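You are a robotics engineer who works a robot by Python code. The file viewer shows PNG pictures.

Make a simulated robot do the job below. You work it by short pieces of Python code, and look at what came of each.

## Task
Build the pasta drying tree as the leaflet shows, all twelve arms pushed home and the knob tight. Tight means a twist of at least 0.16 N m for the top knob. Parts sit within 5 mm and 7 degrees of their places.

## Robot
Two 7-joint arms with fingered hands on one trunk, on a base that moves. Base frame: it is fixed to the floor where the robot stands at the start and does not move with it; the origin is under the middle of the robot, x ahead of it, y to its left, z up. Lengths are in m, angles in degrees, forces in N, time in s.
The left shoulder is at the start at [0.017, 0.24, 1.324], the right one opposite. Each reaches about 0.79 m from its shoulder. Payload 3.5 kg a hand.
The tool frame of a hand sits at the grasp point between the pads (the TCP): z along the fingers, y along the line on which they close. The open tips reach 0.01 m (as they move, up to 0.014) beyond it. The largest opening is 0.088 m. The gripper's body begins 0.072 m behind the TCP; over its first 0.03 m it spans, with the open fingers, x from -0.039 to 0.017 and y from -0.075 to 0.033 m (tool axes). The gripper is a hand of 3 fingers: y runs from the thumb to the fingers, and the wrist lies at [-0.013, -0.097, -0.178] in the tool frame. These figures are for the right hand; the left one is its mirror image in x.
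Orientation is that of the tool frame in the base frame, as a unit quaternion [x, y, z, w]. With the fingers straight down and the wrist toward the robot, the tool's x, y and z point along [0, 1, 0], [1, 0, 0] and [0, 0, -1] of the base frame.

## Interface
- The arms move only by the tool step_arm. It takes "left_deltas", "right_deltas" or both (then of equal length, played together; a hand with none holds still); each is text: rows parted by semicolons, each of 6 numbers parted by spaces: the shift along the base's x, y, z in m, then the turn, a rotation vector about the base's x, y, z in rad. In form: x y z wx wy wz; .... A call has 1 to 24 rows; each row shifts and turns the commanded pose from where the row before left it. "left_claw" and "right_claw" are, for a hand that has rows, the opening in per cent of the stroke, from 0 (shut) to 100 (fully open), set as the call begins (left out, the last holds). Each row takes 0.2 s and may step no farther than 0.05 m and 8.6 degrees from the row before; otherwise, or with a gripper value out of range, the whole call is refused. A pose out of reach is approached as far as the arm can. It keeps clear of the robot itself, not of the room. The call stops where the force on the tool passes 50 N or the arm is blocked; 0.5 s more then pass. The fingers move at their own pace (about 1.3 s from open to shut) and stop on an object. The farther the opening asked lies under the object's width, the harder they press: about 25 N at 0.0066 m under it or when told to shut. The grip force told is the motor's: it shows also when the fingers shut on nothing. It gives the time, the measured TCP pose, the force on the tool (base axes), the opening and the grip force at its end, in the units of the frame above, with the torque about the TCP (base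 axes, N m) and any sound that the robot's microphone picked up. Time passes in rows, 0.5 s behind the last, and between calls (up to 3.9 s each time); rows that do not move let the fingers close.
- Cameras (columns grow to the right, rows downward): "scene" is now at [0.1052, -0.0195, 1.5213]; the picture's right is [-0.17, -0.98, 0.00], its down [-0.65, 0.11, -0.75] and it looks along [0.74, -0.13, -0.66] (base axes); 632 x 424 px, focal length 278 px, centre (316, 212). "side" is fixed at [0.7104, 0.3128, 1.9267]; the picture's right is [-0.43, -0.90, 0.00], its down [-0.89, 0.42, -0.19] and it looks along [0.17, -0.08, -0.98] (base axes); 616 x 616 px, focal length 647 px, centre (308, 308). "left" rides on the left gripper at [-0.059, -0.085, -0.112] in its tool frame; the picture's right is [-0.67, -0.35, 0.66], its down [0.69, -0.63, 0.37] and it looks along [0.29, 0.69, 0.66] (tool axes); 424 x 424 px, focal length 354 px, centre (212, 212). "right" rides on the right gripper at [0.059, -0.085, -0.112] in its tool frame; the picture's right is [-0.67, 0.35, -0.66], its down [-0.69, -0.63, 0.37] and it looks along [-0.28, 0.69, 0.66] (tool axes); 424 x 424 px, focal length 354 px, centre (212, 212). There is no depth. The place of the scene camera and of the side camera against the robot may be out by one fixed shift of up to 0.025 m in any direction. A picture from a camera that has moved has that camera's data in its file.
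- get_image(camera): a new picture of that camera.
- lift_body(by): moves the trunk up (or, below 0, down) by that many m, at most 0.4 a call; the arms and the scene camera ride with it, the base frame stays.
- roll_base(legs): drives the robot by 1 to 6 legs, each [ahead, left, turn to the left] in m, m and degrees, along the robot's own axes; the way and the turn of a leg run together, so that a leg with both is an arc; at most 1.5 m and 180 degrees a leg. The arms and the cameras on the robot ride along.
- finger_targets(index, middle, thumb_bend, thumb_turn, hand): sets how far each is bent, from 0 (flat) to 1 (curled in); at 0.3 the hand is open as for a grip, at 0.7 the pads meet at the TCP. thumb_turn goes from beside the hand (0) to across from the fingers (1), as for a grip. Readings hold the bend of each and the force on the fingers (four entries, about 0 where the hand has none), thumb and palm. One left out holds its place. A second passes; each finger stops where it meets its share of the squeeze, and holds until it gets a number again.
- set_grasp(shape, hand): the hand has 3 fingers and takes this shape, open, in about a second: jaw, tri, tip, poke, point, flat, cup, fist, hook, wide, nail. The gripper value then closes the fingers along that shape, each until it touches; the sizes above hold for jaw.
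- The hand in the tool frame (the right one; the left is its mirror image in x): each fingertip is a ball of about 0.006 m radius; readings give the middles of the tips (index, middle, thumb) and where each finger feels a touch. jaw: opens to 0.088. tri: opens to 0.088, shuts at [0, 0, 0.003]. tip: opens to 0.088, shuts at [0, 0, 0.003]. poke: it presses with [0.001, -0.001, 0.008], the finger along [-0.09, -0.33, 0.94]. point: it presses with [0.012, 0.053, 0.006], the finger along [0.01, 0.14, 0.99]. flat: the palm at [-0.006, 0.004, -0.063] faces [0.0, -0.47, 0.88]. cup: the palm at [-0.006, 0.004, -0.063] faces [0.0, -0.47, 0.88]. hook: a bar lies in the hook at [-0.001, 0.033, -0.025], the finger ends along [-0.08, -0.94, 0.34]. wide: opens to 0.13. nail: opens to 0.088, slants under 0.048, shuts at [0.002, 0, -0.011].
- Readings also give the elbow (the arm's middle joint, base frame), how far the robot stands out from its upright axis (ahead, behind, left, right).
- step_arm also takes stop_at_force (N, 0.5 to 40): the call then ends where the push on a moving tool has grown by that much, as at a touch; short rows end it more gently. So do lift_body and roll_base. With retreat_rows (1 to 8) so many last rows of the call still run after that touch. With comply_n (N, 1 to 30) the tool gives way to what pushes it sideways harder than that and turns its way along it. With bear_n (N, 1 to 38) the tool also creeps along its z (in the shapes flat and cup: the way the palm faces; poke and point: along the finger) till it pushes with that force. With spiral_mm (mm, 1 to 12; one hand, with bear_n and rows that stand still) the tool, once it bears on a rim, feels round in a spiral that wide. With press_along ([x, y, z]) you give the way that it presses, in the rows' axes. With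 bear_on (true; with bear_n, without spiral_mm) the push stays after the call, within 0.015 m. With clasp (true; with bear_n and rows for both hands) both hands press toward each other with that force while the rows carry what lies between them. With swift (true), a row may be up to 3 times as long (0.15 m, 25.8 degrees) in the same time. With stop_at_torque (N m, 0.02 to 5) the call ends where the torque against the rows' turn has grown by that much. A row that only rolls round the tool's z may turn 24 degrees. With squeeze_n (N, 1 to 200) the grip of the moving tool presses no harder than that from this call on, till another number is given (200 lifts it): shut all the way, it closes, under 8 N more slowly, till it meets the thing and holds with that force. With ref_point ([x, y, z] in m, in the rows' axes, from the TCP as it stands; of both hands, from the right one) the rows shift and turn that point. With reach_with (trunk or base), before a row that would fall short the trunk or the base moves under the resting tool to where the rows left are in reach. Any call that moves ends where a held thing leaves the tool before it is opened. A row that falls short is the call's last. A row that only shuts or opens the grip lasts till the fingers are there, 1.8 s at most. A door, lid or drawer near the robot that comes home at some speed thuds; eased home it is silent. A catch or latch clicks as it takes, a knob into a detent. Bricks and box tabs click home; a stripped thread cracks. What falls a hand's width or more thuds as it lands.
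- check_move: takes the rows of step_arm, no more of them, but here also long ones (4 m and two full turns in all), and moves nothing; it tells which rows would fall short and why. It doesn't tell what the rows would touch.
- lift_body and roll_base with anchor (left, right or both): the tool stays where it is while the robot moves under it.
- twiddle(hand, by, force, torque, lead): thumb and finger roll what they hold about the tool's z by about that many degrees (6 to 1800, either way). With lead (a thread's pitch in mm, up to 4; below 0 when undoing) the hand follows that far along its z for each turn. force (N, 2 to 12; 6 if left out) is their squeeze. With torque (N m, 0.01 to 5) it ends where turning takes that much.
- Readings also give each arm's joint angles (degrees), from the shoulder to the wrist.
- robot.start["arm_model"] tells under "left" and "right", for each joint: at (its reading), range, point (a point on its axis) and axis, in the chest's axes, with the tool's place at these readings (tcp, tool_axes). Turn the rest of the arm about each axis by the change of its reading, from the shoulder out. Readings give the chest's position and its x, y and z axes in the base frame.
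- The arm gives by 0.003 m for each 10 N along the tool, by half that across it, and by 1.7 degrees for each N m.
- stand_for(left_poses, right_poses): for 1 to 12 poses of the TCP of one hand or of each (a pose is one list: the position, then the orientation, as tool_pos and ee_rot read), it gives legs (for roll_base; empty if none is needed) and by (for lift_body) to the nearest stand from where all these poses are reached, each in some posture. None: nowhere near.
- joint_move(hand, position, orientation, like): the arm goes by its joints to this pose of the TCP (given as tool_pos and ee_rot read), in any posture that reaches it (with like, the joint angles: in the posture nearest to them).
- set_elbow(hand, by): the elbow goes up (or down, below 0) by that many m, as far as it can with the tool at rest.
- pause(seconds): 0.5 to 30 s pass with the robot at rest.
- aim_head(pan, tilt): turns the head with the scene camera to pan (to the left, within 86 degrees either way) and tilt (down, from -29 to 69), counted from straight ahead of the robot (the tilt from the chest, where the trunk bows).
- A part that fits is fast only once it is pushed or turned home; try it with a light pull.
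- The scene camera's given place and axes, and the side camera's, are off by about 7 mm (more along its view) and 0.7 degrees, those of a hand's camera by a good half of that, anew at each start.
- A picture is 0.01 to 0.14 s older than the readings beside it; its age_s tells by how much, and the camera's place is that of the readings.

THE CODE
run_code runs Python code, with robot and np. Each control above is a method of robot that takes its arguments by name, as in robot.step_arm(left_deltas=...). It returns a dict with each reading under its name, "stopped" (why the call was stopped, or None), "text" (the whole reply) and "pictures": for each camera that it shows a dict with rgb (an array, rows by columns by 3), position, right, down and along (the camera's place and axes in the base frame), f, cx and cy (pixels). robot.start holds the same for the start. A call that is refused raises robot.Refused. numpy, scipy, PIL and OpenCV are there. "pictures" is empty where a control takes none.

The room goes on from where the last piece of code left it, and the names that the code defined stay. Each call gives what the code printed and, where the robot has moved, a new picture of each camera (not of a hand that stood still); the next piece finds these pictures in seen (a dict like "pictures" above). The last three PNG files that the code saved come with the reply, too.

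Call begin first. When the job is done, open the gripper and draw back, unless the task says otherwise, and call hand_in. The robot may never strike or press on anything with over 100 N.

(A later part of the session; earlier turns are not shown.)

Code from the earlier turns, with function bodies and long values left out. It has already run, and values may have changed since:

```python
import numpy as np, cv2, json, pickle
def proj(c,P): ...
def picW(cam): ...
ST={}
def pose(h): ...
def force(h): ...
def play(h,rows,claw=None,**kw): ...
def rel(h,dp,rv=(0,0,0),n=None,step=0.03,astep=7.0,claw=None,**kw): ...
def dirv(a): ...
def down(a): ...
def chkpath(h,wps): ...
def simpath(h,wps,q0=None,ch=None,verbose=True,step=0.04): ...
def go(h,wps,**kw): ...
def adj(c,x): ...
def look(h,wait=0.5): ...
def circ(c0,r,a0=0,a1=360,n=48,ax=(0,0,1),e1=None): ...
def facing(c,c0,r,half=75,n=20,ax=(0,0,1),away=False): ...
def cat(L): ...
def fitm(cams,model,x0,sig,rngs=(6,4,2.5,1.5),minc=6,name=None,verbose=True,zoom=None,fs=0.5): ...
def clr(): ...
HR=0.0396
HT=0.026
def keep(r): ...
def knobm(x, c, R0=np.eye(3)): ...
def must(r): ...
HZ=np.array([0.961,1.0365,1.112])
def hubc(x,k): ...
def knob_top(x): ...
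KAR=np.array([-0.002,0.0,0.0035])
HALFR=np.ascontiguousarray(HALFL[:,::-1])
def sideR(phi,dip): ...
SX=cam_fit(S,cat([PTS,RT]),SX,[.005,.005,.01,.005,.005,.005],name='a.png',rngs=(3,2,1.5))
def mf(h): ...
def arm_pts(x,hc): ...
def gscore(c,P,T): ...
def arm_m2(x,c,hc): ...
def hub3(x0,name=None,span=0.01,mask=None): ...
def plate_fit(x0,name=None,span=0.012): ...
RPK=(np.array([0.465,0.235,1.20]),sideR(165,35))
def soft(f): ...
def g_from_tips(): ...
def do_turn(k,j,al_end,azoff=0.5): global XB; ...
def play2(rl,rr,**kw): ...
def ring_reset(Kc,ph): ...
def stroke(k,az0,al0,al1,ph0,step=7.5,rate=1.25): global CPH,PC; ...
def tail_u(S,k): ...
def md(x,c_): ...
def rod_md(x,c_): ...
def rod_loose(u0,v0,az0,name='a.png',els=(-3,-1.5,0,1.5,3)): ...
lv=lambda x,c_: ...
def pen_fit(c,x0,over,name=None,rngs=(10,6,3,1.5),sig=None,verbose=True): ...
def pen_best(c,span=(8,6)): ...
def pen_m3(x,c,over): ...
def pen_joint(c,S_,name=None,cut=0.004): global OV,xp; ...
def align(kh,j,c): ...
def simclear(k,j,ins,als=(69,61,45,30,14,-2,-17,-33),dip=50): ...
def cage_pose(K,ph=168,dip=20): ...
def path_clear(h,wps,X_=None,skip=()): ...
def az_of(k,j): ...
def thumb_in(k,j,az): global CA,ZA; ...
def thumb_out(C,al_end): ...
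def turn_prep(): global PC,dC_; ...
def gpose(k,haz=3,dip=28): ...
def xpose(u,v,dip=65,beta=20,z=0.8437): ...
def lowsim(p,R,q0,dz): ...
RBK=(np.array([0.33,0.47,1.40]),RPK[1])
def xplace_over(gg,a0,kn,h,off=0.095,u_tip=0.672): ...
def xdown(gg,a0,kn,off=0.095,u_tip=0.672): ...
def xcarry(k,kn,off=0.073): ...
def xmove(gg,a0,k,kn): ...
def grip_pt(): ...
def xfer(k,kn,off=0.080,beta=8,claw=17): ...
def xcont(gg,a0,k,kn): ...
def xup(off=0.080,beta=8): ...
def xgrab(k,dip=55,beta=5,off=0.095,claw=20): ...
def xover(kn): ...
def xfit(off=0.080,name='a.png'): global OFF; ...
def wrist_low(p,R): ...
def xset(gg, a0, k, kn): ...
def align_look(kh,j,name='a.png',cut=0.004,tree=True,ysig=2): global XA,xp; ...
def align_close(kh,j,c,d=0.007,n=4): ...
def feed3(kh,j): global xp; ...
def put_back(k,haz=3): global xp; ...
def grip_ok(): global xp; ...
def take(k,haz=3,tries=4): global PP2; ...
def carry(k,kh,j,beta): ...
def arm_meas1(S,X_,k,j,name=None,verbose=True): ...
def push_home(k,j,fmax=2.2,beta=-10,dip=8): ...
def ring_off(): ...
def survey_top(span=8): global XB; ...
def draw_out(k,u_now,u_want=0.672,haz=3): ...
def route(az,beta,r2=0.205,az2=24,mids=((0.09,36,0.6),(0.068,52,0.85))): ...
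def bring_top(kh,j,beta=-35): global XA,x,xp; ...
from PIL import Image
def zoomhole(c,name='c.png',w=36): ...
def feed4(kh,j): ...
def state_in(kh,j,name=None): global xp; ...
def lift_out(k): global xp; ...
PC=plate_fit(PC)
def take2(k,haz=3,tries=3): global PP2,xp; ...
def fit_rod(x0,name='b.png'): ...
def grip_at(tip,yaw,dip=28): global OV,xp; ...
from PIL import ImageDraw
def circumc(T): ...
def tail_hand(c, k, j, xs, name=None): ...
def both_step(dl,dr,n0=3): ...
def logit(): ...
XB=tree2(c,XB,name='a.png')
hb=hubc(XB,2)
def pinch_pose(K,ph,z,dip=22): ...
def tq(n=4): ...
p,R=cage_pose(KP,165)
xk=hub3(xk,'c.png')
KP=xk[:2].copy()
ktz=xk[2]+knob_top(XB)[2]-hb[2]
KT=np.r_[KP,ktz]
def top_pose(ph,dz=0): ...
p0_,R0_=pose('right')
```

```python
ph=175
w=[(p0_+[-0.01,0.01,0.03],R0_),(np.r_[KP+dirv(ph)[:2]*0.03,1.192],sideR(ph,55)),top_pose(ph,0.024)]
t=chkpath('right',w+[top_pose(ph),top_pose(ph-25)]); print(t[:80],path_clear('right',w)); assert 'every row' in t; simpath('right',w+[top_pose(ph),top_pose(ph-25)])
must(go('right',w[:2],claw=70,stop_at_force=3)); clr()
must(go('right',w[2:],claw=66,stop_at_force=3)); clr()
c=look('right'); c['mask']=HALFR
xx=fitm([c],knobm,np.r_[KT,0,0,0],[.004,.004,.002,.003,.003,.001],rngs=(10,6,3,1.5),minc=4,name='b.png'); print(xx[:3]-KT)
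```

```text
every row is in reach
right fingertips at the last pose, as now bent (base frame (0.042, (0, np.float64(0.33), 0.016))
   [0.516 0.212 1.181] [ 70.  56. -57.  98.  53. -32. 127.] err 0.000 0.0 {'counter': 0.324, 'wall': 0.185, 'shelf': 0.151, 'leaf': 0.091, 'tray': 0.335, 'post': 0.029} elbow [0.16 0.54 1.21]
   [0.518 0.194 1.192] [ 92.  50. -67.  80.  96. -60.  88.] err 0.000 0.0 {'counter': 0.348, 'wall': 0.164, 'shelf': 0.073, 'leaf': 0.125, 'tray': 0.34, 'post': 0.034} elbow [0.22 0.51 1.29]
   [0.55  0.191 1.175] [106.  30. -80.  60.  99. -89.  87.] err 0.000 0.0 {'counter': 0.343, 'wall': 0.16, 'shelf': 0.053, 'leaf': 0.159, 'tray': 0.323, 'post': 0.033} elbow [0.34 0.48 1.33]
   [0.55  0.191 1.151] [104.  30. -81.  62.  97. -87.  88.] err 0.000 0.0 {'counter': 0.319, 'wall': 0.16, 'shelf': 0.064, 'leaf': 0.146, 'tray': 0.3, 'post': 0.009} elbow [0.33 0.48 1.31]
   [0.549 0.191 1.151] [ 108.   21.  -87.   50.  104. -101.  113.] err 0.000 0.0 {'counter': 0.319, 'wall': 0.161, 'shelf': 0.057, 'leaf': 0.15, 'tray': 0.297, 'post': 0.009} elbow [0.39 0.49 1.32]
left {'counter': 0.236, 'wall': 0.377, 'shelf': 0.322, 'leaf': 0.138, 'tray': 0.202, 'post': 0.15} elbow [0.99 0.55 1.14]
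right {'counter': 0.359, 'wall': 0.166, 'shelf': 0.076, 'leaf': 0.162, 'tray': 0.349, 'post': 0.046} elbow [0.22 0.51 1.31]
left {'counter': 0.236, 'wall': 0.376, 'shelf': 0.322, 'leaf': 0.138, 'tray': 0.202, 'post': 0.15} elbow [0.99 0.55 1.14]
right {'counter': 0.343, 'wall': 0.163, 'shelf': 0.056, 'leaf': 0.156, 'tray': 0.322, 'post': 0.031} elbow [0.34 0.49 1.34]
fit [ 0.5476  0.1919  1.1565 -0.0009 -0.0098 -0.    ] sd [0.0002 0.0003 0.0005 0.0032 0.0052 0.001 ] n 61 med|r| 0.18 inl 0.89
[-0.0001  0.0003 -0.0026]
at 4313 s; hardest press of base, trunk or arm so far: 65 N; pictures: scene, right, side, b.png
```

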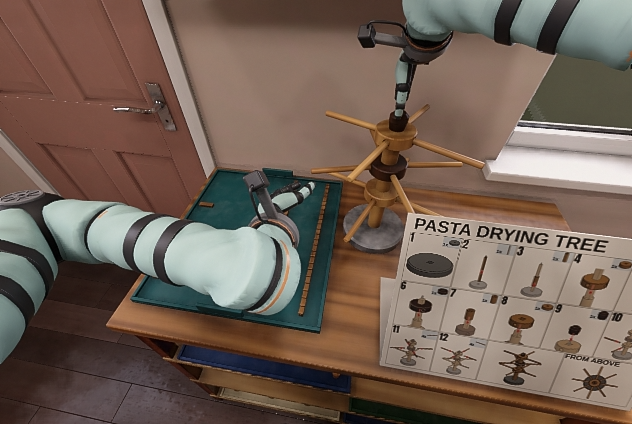

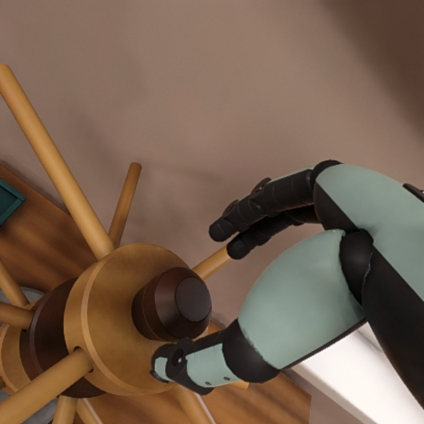

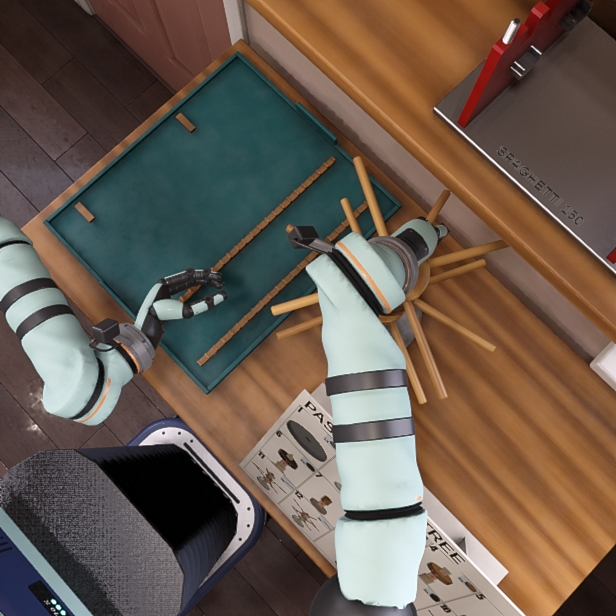

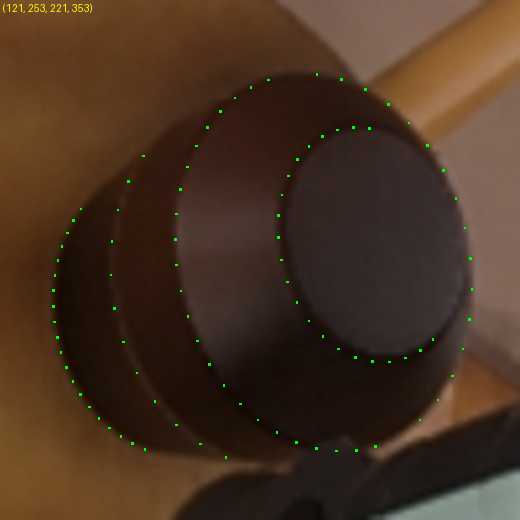

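```python
KT=xx[:3].copy(); KP=KT[:2].copy()
must(rel('right',KT-[0,0,0.0125]-(c['tp']+c['tR']@KAR),n=8,stop_at_force=2.5,claw=56))
b0,F0=tq(6); print('free',b0,F0)
must(rel('right',[0,0,0],n=7,claw=0,squeeze_n=6)); print(ST['right_finger forces'],ST['right_opening'],ST['right_fingertips'],tq(2))
if ST['right_opening']>0.028:
    must(rel('right',[0,0,0],n=4,claw=0,squeeze_n=12)); print(ST['right_finger forces'],ST['right_opening'],ST['right_fingertips'],tq(3))
```

```text
free 0.0016923909774732675 [-0.0926  0.0698  0.01  ]
[3.3, 2.3, 0.0, 0.1, 5.7, 0.0] 0.0301 [[0.006, 0.02, 0.0032], [-0.009, 0.0204, 0.0034], [-0.0004, -0.0235, 0.0016]] (0.03925187581214316, array([-0.1624, -0.4043, -0.065 ]))
[5.8, 3.5, 0.0, 0.0, 8.5, 0.0] 0.0275 [[0.0051, 0.0195, 0.0041], [-0.0089, 0.0197, 0.0042], [-0.0006, -0.0228, 0.0033]] (0.006474489760187125, array([-0.0835, -0.0809, -0.15  ]))
at 4324 s; hardest press of base, trunk or arm so far: 65 N; pictures: scene, right, side
```

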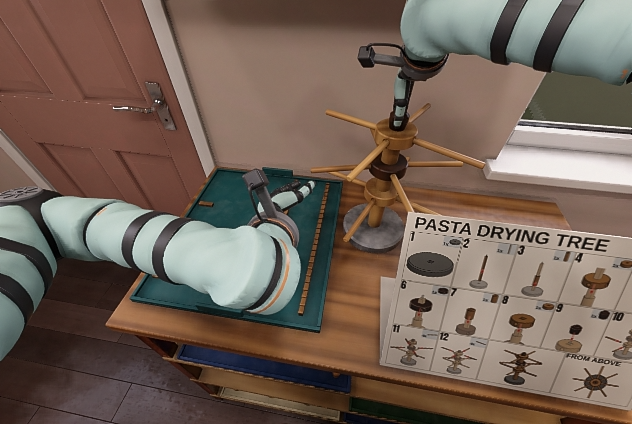

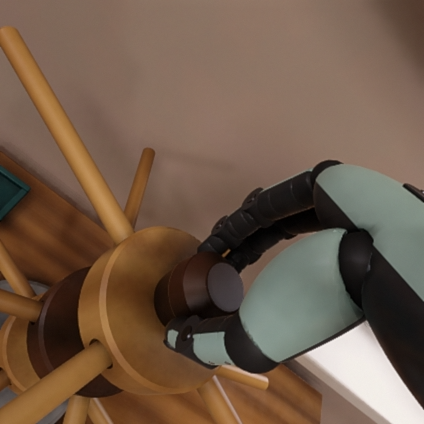

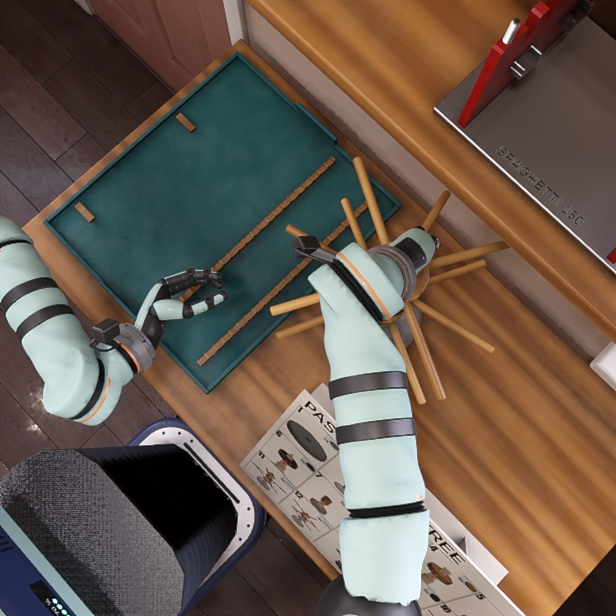

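```python
TW=0; KL=[look('right')]
def twist(deg):
    global TW
    p,R=pose('right'); must(rel('right',[0,0,0],np.radians([0,0,-deg]),n=2,ref_point=np.r_[KP-p[:2],0])); TW+=deg
    t_,F=tq(3); T=np.array(ST['right_fingertips'])*1000; KL.append(look('right'))
    print('%.0f deg  torque %.3f'%(TW,t_),F.round(1),np.array(ST['right_finger forces'])[[0,1,4]],ST['right_opening'],T[:,0].round(1)); return t_
for i in range(8):
    t_=twist(2)
    if t_>0.235 or ST['right_opening']<0.025: break
```

```text
2 deg  torque 0.040 [-0.3 -0.2  0.2] [ 7.5  5.  10.7] 0.0282 [ 4.4 -9.5  0.9]
4 deg  torque 0.027 [ 0.1 -0.1 -0. ] [4.8 3.6 7.6] 0.0291 [ 4.4 -9.3  0.1]
6 deg  torque 0.080 [ 0.3 -0.1  0.1] [ 7.3  4.9 10.2] 0.028 [ 4.4 -9.1 -0.7]
8 deg  torque 0.110 [ 0.5 -0.2  0. ] [ 7.   5.  10.3] 0.0278 [ 3.6 -9.1 -0.4]
10 deg  torque 0.108 [ 0.7 -0.2  0.1] [ 7.4  5.3 10.7] 0.0277 [ 3.6 -9.1 -0.5]
12 deg  torque 0.146 [ 0.4 -0.4 -0. ] [ 7.3  5.2 10.4] 0.0277 [ 3.6 -9.1 -1.4]
14 deg  torque 0.160 [ 0.4 -0.5  0. ] [ 7.   5.4 10.8] 0.0277 [ 3.6 -9.1 -1.4]
16 deg  torque 0.087 [ 0.7 -0.3  0.1] [2.3 5.1 7.4] 0.0261 [  4.4 -10.6   3.1]
at 4347 s; hardest press of base, trunk or arm so far: 65 N; pictures: scene, right, side
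```

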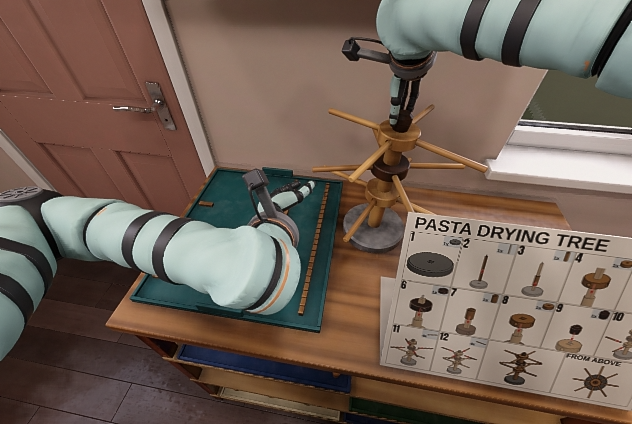

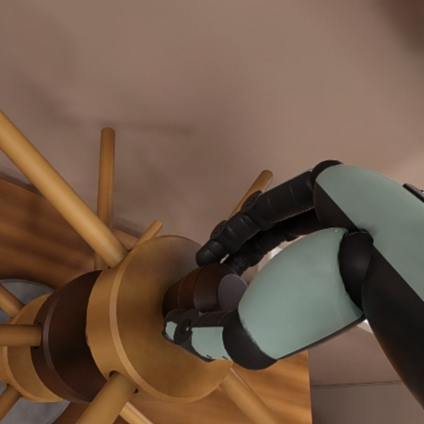

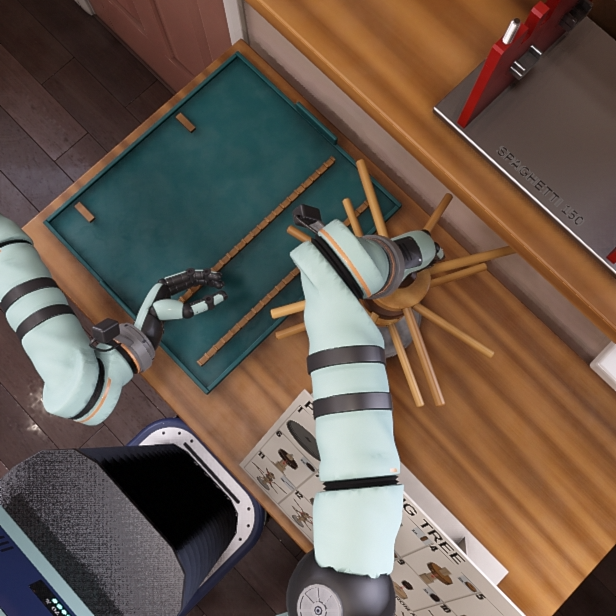

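```python
must(rel('right',[0,0,0],n=3,claw=0,squeeze_n=4))
for cl in (36,44,58): soft(lambda: rel('right',[0,0,0],n=3,claw=cl,squeeze_n=200))
soft(lambda: rel('right',[0,0,0.024],n=4,claw=66,stop_at_force=3))
soft(lambda: go('right',[top_pose(177,0.024)],stop_at_force=3))
c=look('right'); c['mask']=HALFR
xx=fitm([c],knobm,np.r_[KT,0,0,0],[.004,.004,.002,.003,.003,.001],rngs=(10,6,3,1.5),minc=4,name='b.png'); print(xx[:3]-KT); clr()
o=Image.new('RGB',(1200,400))
for n_,ix in enumerate((0,4,7)): o.paste(Image.fromarray(KL[ix]['rgb']).crop((130,215,290,375)).resize((400,400),Image.BICUBIC),(400*n_,0))
o.save('c.png')
```

```text
fit [ 0.5491  0.1937  1.1564  0.     -0.0087  0.    ] sd [0.0002 0.0003 0.0004 0.0028 0.005  0.001 ] n 62 med|r| 0.14 inl 0.87
[ 0.0015  0.0018 -0.0001]
left {'counter': 0.237, 'wall': 0.376, 'shelf': 0.321, 'leaf': 0.138, 'tray': 0.203, 'post': 0.149} elbow [0.99 0.54 1.15]
right {'counter': 0.343, 'wall': 0.161, 'shelf': 0.053, 'leaf': 0.158, 'tray': 0.322, 'post': 0.032} elbow [0.33 0.49 1.34]
at 4354 s; hardest press of base, trunk or arm so far: 65 N; pictures: scene, right, side, b.png, c.png
```

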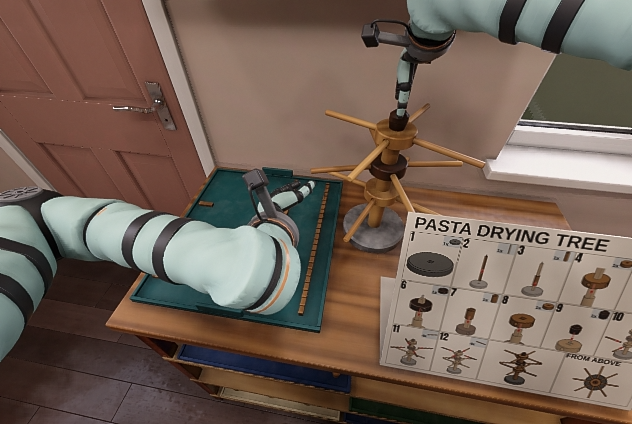

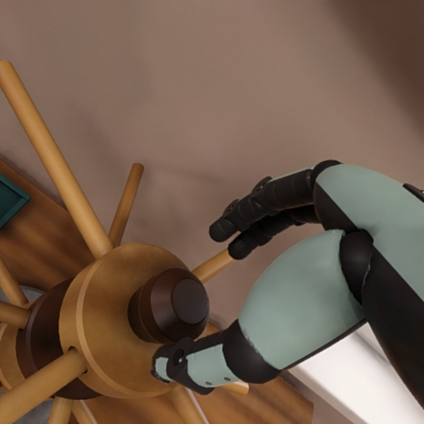

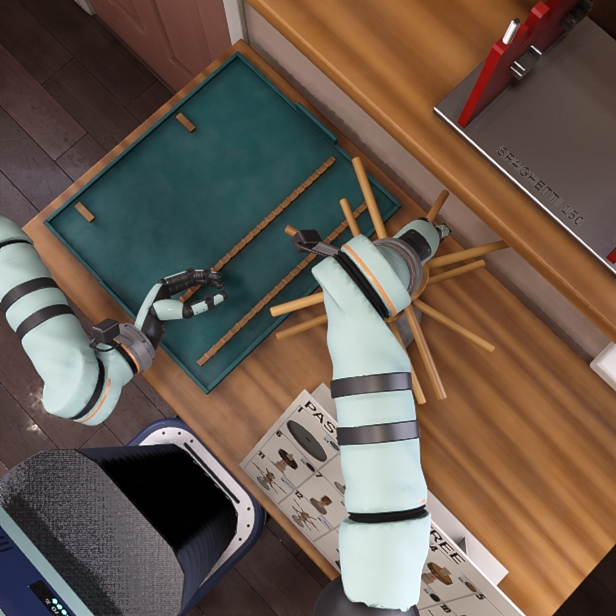

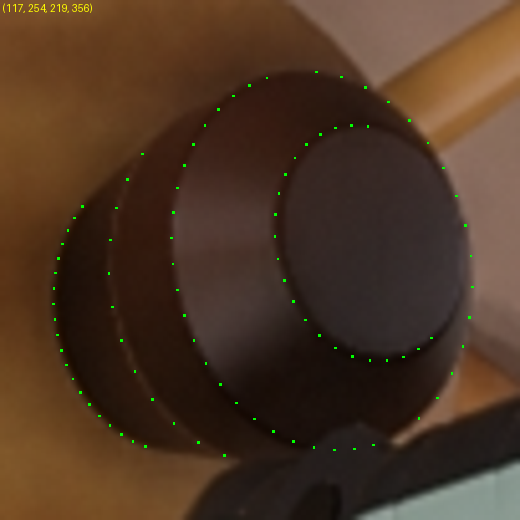

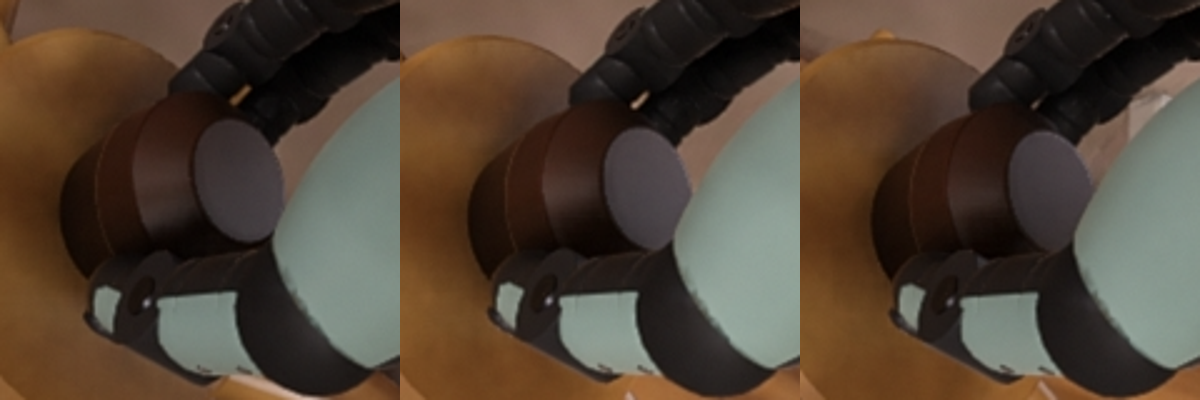

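```python
KT=xx[:3].copy(); KP=KT[:2].copy()
must(rel('right',KT-[0,0,0.0125]-(c['tp']+c['tR']@np.array([-0.001,0,0.0035])),n=8,stop_at_force=2.5,claw=56))
b0,F0=tq(4); print('free',b0,F0)
for sq,n_ in ((6,7),(12,3),(17,3),(22,3)):
    must(rel('right',[0,0,0],n=n_,claw=0,squeeze_n=sq)); print(sq,np.array(ST['right_finger forces'])[[0,1,4]],ST['right_opening'],ST['right_fingertips'],force('right').round(1))
    if ST['right_opening']<0.025: break
print(tq(3),np.array(ST['right_finger forces'])[[0,1,4]],ST['right_opening'])
```

```text
free -0.00521950489698267 [-0.0749  0.0674  0.1   ]
6 [3.1 1.9 4.8] 0.0296 [[0.0048, 0.0201, 0.0047], [-0.0103, 0.02, 0.003], [-0.0008, -0.0222, 0.0017]] [-0.  -0.4  0.5]
12 [ 7.1  5.  11.6] 0.0287 [[0.0057, 0.0207, 0.0026], [-0.0093, 0.0196, 0.0025], [0.0, -0.0218, 0.0028]] [-0.6 -0.8  0.6]
17 [ 9.5  6.3 15.8] 0.0272 [[0.0057, 0.0203, 0.004], [-0.0093, 0.0196, 0.0025], [0.0009, -0.0222, 0.0024]] [-0.2  0.5  0. ]
22 [12.5  7.5 20.5] 0.0252 [[0.0057, 0.0203, 0.004], [-0.0098, 0.0184, 0.0034], [-0.0001, -0.0224, 0.0026]] [-0.2 -0.3  0.9]
(0.06699883121764007, array([ 0.0913, -0.1362, -0.0533])) [13.3  8.1 20.5] 0.0252
at 4364 s; hardest press of base, trunk or arm so far: 65 N; pictures: scene, right, side
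```

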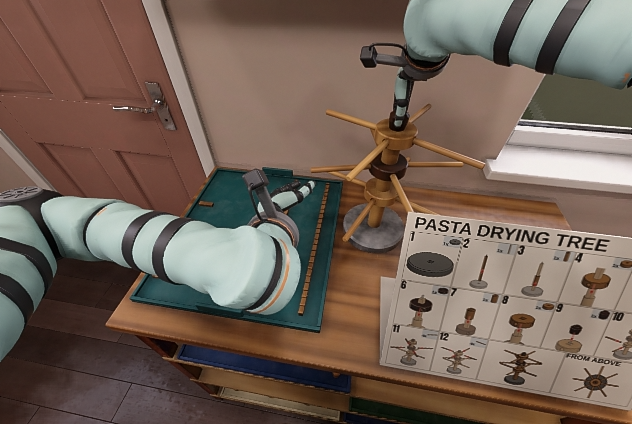

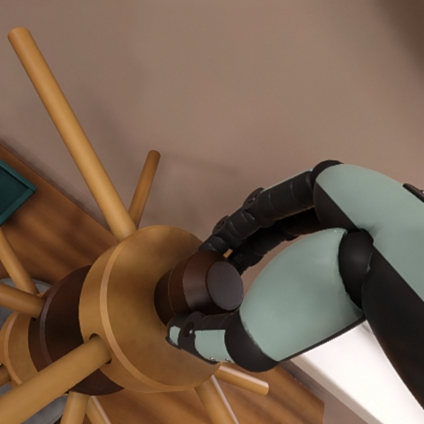

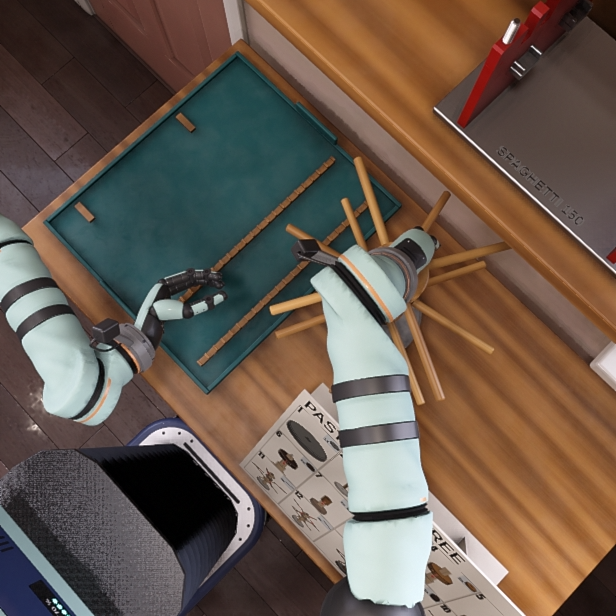

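```python
TW=0; KL=[look('right')]
for i in range(8):
    t_=twist(2); f=ST['right_finger forces']
    if t_>0.24 or ST['right_opening']<0.0225 or f[0]<0.7*f[1] or np.linalg.norm(mf('right')[:2])>1.3: break
```

```text
2 deg  torque 0.057 [ 0.  -0.3 -0. ] [13.2  8.1 20.6] 0.0253 [ 5.4 -9.8 -0.1]
4 deg  torque 0.084 [ 0.2 -0.2 -0.4] [13.5  8.7 21.1] 0.0247 [ 5.4 -9.8 -0.8]
6 deg  torque 0.201 [ 0.5 -0.3 -0. ] [14.6  8.  21.1] 0.0245 [ 5.4 -9.2 -0.8]
8 deg  torque 0.167 [ 0.4 -0.3 -0.1] [13.2  9.4 19.8] 0.0242 [ 5.4 -9.2  1.9]
10 deg  torque 0.151 [ 0.7 -0.3  0.1] [13.4  9.7 20. ] 0.024 [ 5.4 -8.5 -0.5]
12 deg  torque 0.178 [ 0.7 -0.8  0.6] [13.4  9.7 20.2] 0.024 [ 5.4 -8.5  0.1]
14 deg  torque 0.228 [ 0.7 -0.6 -0.1] [12.7  9.7 19.3] 0.0241 [ 5.4 -8.5 -0.6]
16 deg  torque 0.278 [ 0.6 -0.4  0. ] [11.6  9.8 19.7] 0.0241 [  5.  -10.2   0.4]
at 4387 s; hardest press of base, trunk or arm so far: 65 N; pictures: scene, right, side
```

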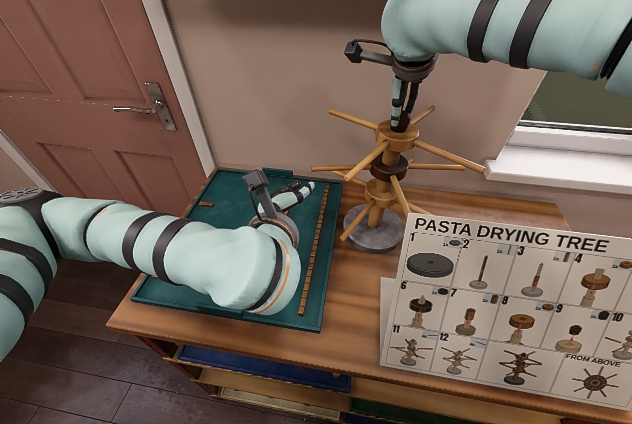

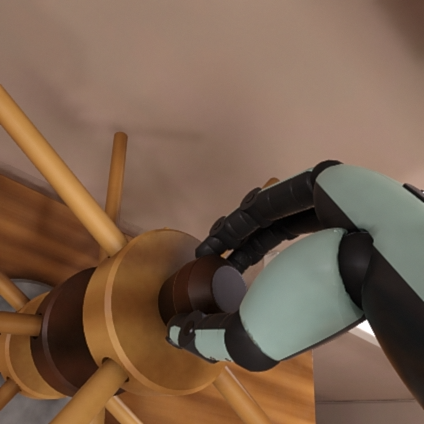

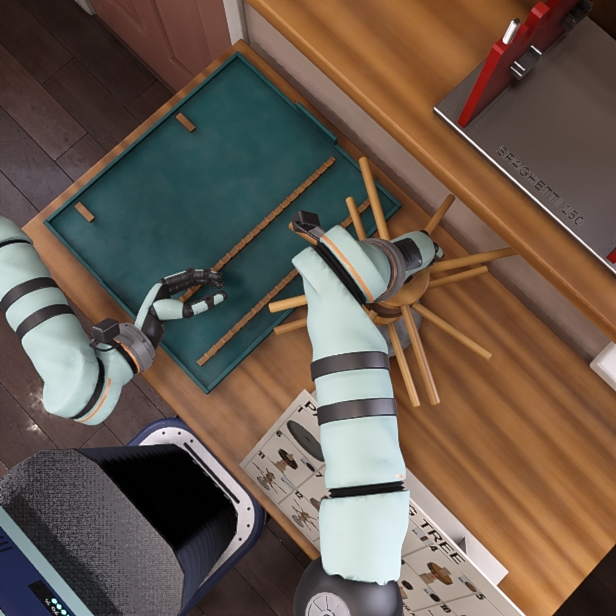

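```python
print([round(tq(4)[0],3) for i in range(3)],np.array(ST['right_finger forces'])[[0,1,4]],plate_fit(PC))
p,R=pose('right'); must(rel('right',[0.002,0,0],np.radians([0,0,2.0]),n=3,ref_point=np.r_[KP-p[:2],0])); print('eased',tq(3))
for sq in (12,5): must(rel('right',[0,0,0],n=3,claw=0,squeeze_n=sq))
for cl in (36,44,58): soft(lambda: rel('right',[0,0,0],n=3,claw=cl,squeeze_n=200))
soft(lambda: rel('right',[0,0,0.026],n=4,claw=66,stop_at_force=3))
w=[(np.r_[KP+dirv(165)[:2]*0.035,1.197],sideR(165,55)),RPK]; print(path_clear('right',w),chkpath('right',w+[RBK])[:100]); simpath('right',w+[RBK])
soft(lambda: go('right',w,claw=70,stop_at_force=3)); clr()
```

```text
[0.286, 0.067, 0.025] [0.  0.  0.1] [0.5378 0.2028]
STOPPED: stopped in row 2 (right hand): the held thing left the tool; the commanded pose is now the measured one
Traceback (most recent call last):
  File "code502", line 2, in <module>
    p,R=pose('right'); must(rel('right',[0.002,0,0],np.radians([0,0,2.0]),n=3,ref_point=np.r_[KP-p[:2],0])); print('eased',tq(3))
                       ~~~~^^^^^^^^^^^^^^^^^^^^^^^^^^^^^^^^^^^^^^^^^^^^^^^^^^^^^^^^^^^^^^^^^^^^^^^^^^^^^^^^
  File "code130", line 2, in must
    assert r is not None and not r['stopped'], 'stopped or not run'
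           ^^^^^^^^^^^^^^^^^^^^^^^^^^^^^^^^^^
AssertionError: stopped or not run
at 4394 s; hardest press of base, trunk or arm so far: 65 N; pictures: scene, right, side
```

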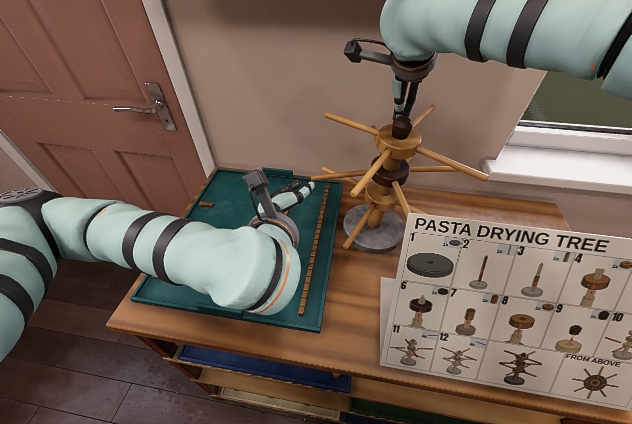

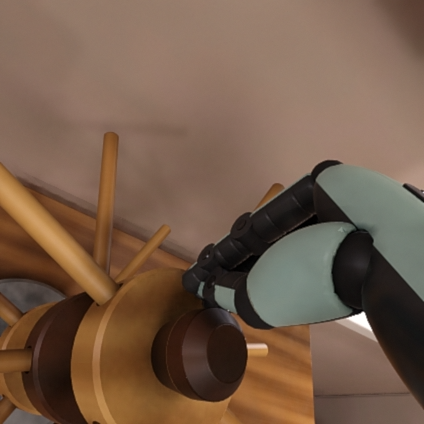

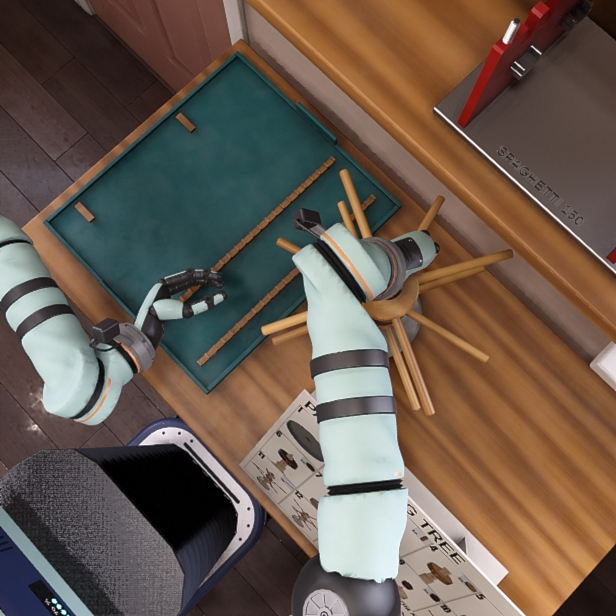

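```python
keep(robot.pause(seconds=1)); print(mf('right').round(2),ST['right_finger forces'],ST.get('right_touch'),ST['right_fingertips'],ST['right_opening']); p,R=pose('right'); print(p,R.round(2)); clr()
c=look('right'); c.pop('mask',None); best=(-1,None)
for dx in np.arange(-0.035,0.0151,0.002):
    for dy in np.arange(-0.005,0.0451,0.002):
        x=np.r_[KT+[dx,dy,-0.001],-dy/0.31,dx/0.31,0]; s=gscore(c,*knobm(x,c))
        if s>best[0]: best=(s,x)
xx=fitm([c],knobm,best[1],[.004,.004,.002,.01,.01,.001],rngs=(5,3,1.5),minc=4,name='b.png'); print('knob moved',xx[:3]-KT,'in tool',R.T@(xx[:3]-p))
print(plate_fit(PC,'a.png',0.016))
```

```text
[ 0.39 -1.27 -0.03] [0.0, 0.1, 0.1, 0.0, 0.1, 0.0] None [[0.0064, 0.0007, 0.0028], [-0.0088, -0.0004, 0.0017], [-0.0007, 0.0013, 0.0]] 0.0002
[0.5481 0.1916 1.1478] [[ 0.94 -0.33  0.  ]
 [-0.33 -0.94  0.  ]
 [ 0.   -0.   -1.  ]]
left {'counter': 0.237, 'wall': 0.375, 'shelf': 0.321, 'leaf': 0.139, 'tray': 0.203, 'post': 0.149} elbow [0.99 0.55 1.15]
right {'counter': 0.317, 'wall': 0.163, 'shelf': 0.065, 'leaf': 0.148, 'tray': 0.297, 'post': 0.007} elbow [0.36 0.49 1.34]
fit [ 0.5422  0.2194  1.156  -0.0887 -0.0322  0.    ] sd [0.0002 0.0001 0.0003 0.0042 0.003  0.001 ] n 94 med|r| 0.18 inl 0.88
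knob moved [-0.0069  0.0258 -0.0004] in tool [-0.0148 -0.0244 -0.0082]
[0.537  0.2007]
at 4399 s; hardest press of base, trunk or arm so far: 65 N; pictures: scene, side, b.png, a.png
```

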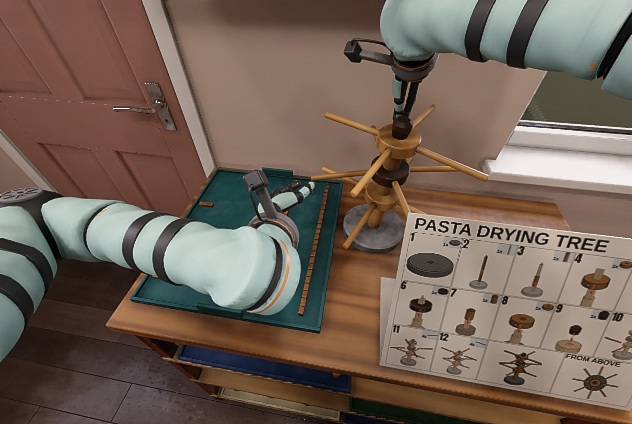

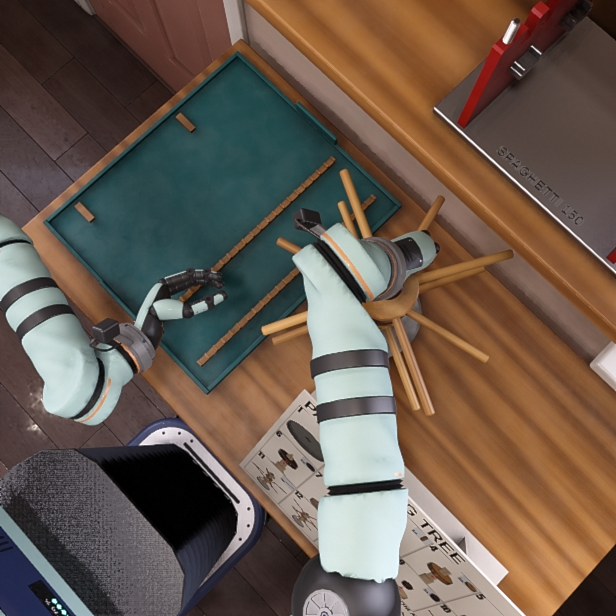

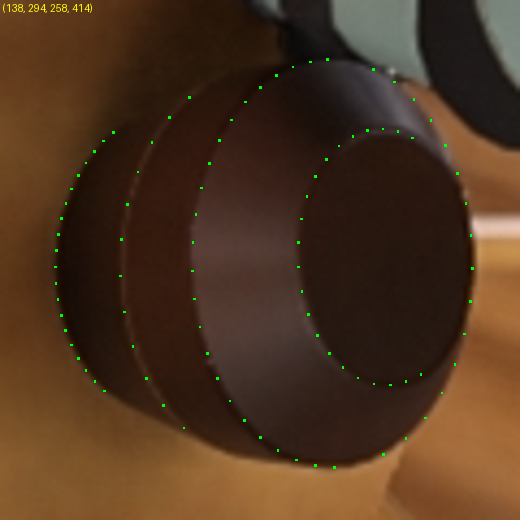

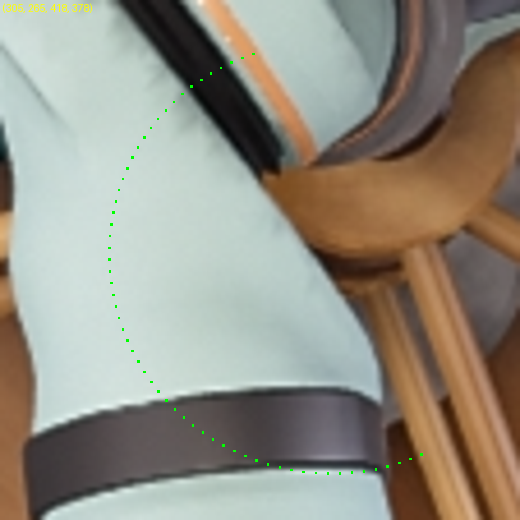

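```python
for i in range(6):
    soft(lambda: play('right',[np.r_[0.0004,-0.0016,0,0,0,0]]*3+[np.zeros(6)]*2,stop_at_force=4)); print(mf('right').round(2),end=' ')
clr()
soft(lambda: rel('right',[0.001,-0.004,0.003],n=4,stop_at_force=3))
soft(lambda: rel('right',[0,0,0.024],n=5,stop_at_force=2.5)); clr()
```

```text
[ 0.06 -0.64  0.61] [0.18 0.09 0.18] [-0.45 -0.06  0.12] [ 0.18 -0.04  0.04] [ 0.26 -0.12  0.15] [-0.06  0.14  0.13] left {'counter': 0.237, 'wall': 0.375, 'shelf': 0.321, 'leaf': 0.139, 'tray': 0.203, 'post': 0.149} elbow [0.99 0.55 1.15]
right {'counter': 0.318, 'wall': 0.134, 'shelf': 0.042, 'leaf': 0.175, 'tray': 0.296, 'post': 0.008} elbow [0.39 0.49 1.32]
left {'counter': 0.237, 'wall': 0.375, 'shelf': 0.321, 'leaf': 0.139, 'tray': 0.203, 'post': 0.149} elbow [0.99 0.55 1.15]
right {'counter': 0.344, 'wall': 0.129, 'shelf': 0.021, 'leaf': 0.192, 'tray': 0.322, 'post': 0.034} elbow [0.41 0.49 1.32]
at 4413 s; hardest press of base, trunk or arm so far: 65 N; pictures: scene, right, side
```

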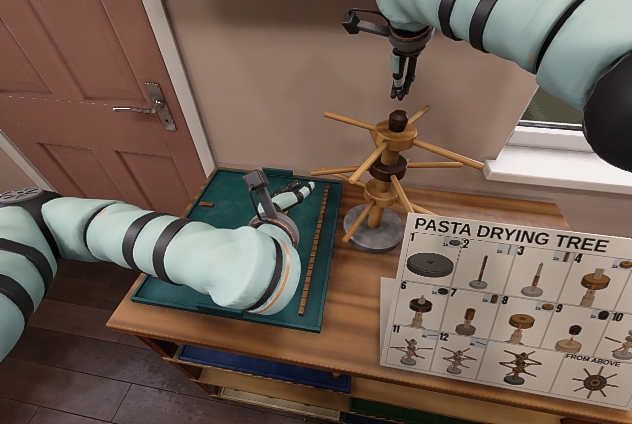

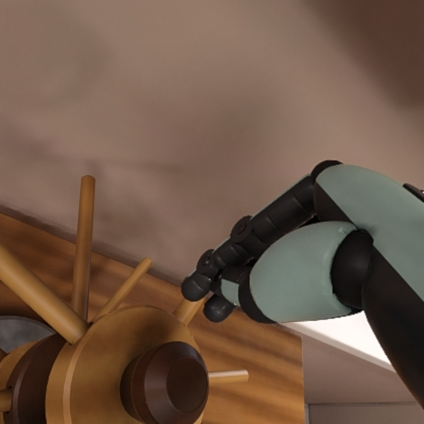

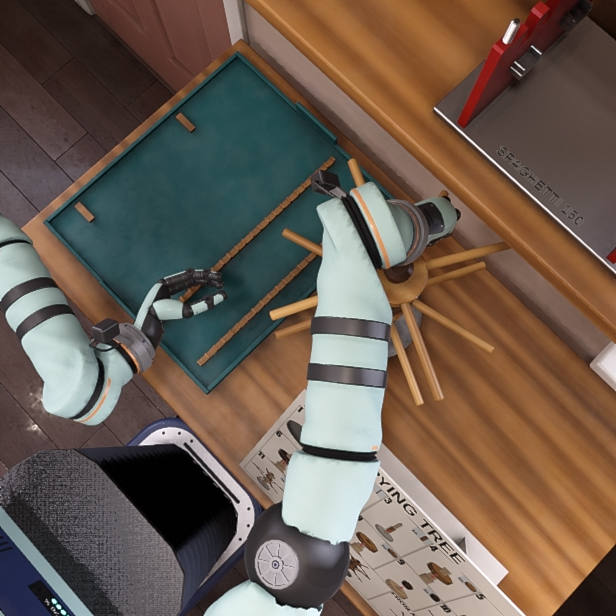

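```python
p,R=pose('right')
w=[(p+[-0.03,0.025,0.006],R),(np.r_[KP+dirv(165)[:2]*0.05,1.2],sideR(165,55)),RPK]; print(path_clear('right',w),chkpath('right',w+[RBK])[:100]); simpath('right',w+[RBK])
soft(lambda: go('right',w[:1],stop_at_force=3)); soft(lambda: go('right',w[1:],claw=70,squeeze_n=200,stop_at_force=3)); clr()
soft(lambda: go('right',[RBK],stop_at_force=3)); clr(); print(ST['right_fingertips'])
PC=plate_fit(PC,'a.png'); print(PC)
```

```text
(0.058, (0, np.float64(0.33), 0.016)) every row is in reach
right fingertips at the last pose, as now bent (base frame): [[0.561, 0.328, 1
   [0.526 0.183 1.18 ] [111.  29. -89.  55. 107. -92.  98.] err 0.000 0.0 {'counter': 0.348, 'wall': 0.153, 'shelf': 0.04, 'leaf': 0.17, 'tray': 0.333, 'post': 0.038} elbow [0.35 0.49 1.34]
   [0.501 0.207 1.2  ] [100.  56. -78.  88.  91. -60. 107.] err 0.000 0.0 {'counter': 0.354, 'wall': 0.162, 'shelf': 0.058, 'leaf': 0.16, 'tray': 0.342, 'post': 0.043} elbow [0.2  0.52 1.32]
   [0.465 0.235 1.2  ] [ 86.  70. -70. 103.  76. -39. 115.] err 0.000 0.0 {'counter': 0.364, 'wall': 0.208, 'shelf': 0.133, 'leaf': 0.14, 'tray': 0.374, 'post': 0.066} elbow [0.13 0.57 1.28]
   [0.33 0.47 1.4 ] [104. 118. -55. 123. 142. -64.  93.] err 0.000 0.0 {'counter': 0.389, 'wall': 0.237, 'shelf': 0.117, 'leaf': 0.146, 'tray': 0.404, 'post': 0.099} elbow [0.07 0.8  1.34]
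left {'counter': 0.236, 'wall': 0.374, 'shelf': 0.321, 'leaf': 0.136, 'tray': 0.202, 'post': 0.147} elbow [0.98 0.55 1.15]
right {'counter': 0.364, 'wall': 0.208, 'shelf': 0.133, 'leaf': 0.139, 'tray': 0.373, 'post': 0.066} elbow [0.13 0.57 1.29]
left {'counter': 0.237, 'wall': 0.376, 'shelf': 0.322, 'leaf': 0.137, 'tray': 0.203, 'post': 0.149} elbow [0.99 0.55 1.15]
right {'counter': 0.44, 'wall': 0.444, 'shelf': 0.224, 'leaf': 0.311, 'tray': 0.554, 'post': 0.358} elbow [0.06 0.8  1.34]
[[0.0058, 0.0371, 0.0037], [-0.0091, 0.0368, 0.0033], [-0.0008, -0.0371, 0.0018]]
[0.5501 0.1932]
at 4436 s; hardest press of base, trunk or arm so far: 65 N; pictures: scene, right, side, a.png
```

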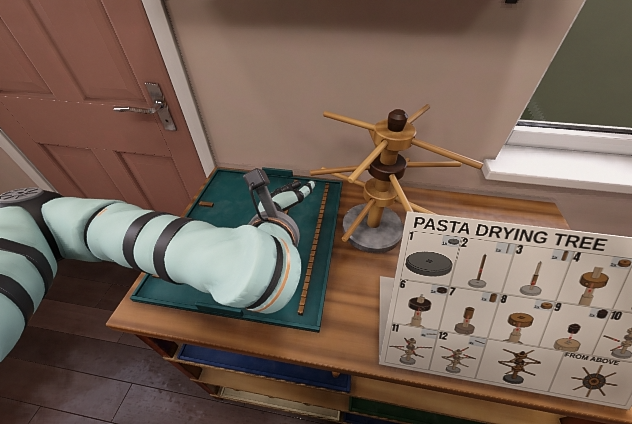

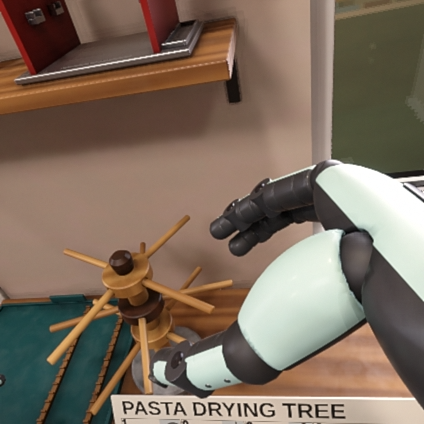

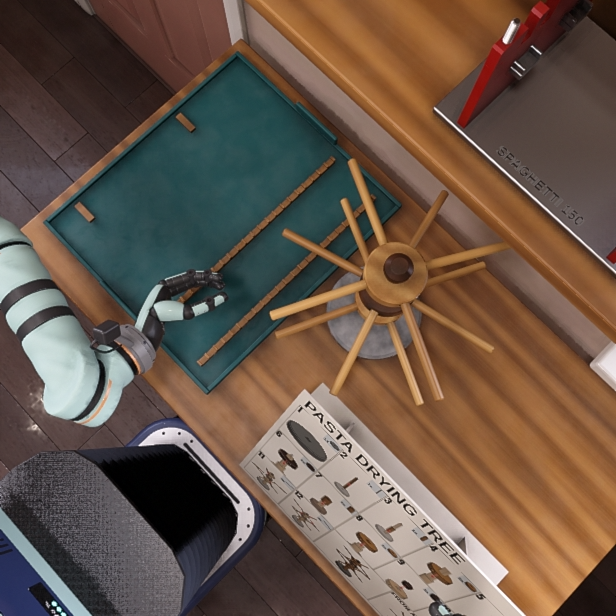

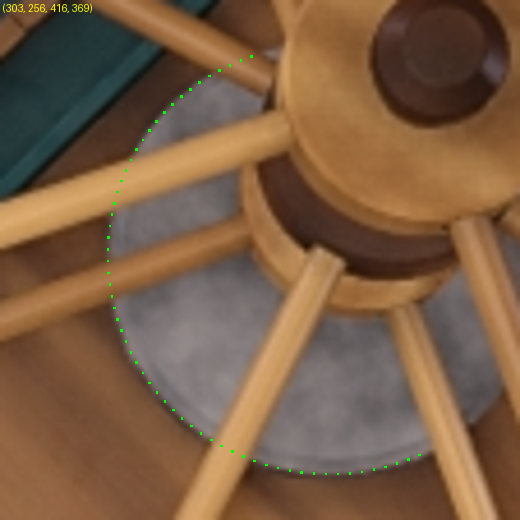

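```python
def sideavg(n=4):
    L=[picW('side') for i in range(n)]; S=adj(L[0],SX); S['rgb']=np.mean([l['rgb'].astype(float) for l in L],0).round().astype(np.uint8); S['far']=True; S.pop('mask',None); S.pop('sm',None); return S
def topc(S,x0):
    md=lambda x,c: facing(c,np.r_[x[:2],HZ[2]-0.0015+HT/2-0.0008],HR-0.0008,110,50,np.array([0,0,1.]),away=True)
    md2=lambda x,c: cat([md(x,c),circ(np.r_[x[:2],1.156-0.008],0.0175,n=40)])
    return fitm([S],md2,x0,[.005,.005],rngs=(4,3,2,1.5),verbose=False,name='a.png')
def survey_all(img=True):
    global XB
    S=sideavg(); pc=plate_fit(PC); tc=topc(S,pc+[0,-0.001]); print('plate',pc.round(4),'top',tc.round(4))
    X_=XB.copy(); lean=(tc-pc)/(1.135-0.84); X_[:2]=pc+lean*(HZ[1]-0.84); X_[3:5]=lean; X_[2]=-0.0015
    out={}; ims=[]
    for k in range(3):
        for j in range(4):
            y=arm_meas1(S,X_,k,j,verbose=False); tl_,d_=arm_pts([y[0],y[1],y[2],0,0],hubc(X_,k)); out[k,j]=(y,tl_)
            P,T=arm_m2(y,S,hubc(X_,k)); u=proj(S,tl_[None])[0]; x0,y0=int(u[0])-12,int(u[1])-12
            im=Image.fromarray(S['rgb']).crop((x0,y0,x0+24,y0+24)).resize((264,264),Image.BICUBIC); dr=ImageDraw.Draw(im)
            for q in proj(S,P): X,Y=(q[0]+0.5-x0)*11,(q[1]+0.5-y0)*11; dr.ellipse((X-1,Y-1,X+1,Y+1),fill=(0,255,0))
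            dr.text((3,3),'%d,%d'%(k,j),fill=(255,255,0)); ims.append(im)
        print(k,' '.join('%d: az %.1f (%+.1f) r %.1f |'%(j,(np.degrees(out[k,j][0][0])+180)%360-180,(np.degrees(out[k,j][0][0])-az_of(k,j)+180)%360-180,out[k,j][0][2]*1000) for j in range(4)),'spans',[round(float(np.linalg.norm((out[k,j][1]-out[k,j+2][1])[:2])*1000),1) for j in (0,1)])
    o=Image.new('RGB',(264*4,264*3))
    for n_,im in enumerate(ims): o.paste(im,(264*(n_%4),264*(n_//4)))
    o.save('b.png'); XB=X_; return out,S
out,S=survey_all()
```

```text
plate [0.5501 0.1932] top [0.5509 0.1946]
0 0: az 65.2 (+1.3) r 166.9 | 1: az 154.9 (+0.9) r 165.8 | 2: az -115.4 (+0.7) r 166.0 | 3: az -24.8 (+1.3) r 165.3 | spans [332.6, 330.8]
1 0: az 16.4 (-2.6) r 164.8 | 1: az 108.4 (-0.6) r 164.9 | 2: az -164.7 (-3.6) r 165.4 | 3: az -75.6 (-4.5) r 168.9 | spans [330.0, 333.3]
2 0: az 64.2 (+0.2) r 164.5 | 1: az 154.5 (+0.5) r 164.2 | 2: az -118.5 (-2.5) r 163.9 | 3: az -25.7 (+0.4) r 163.7 | spans [328.1, 327.6]
at 4436 s; hardest press of base, trunk or arm so far: 65 N; pictures: a.png, b.png
```

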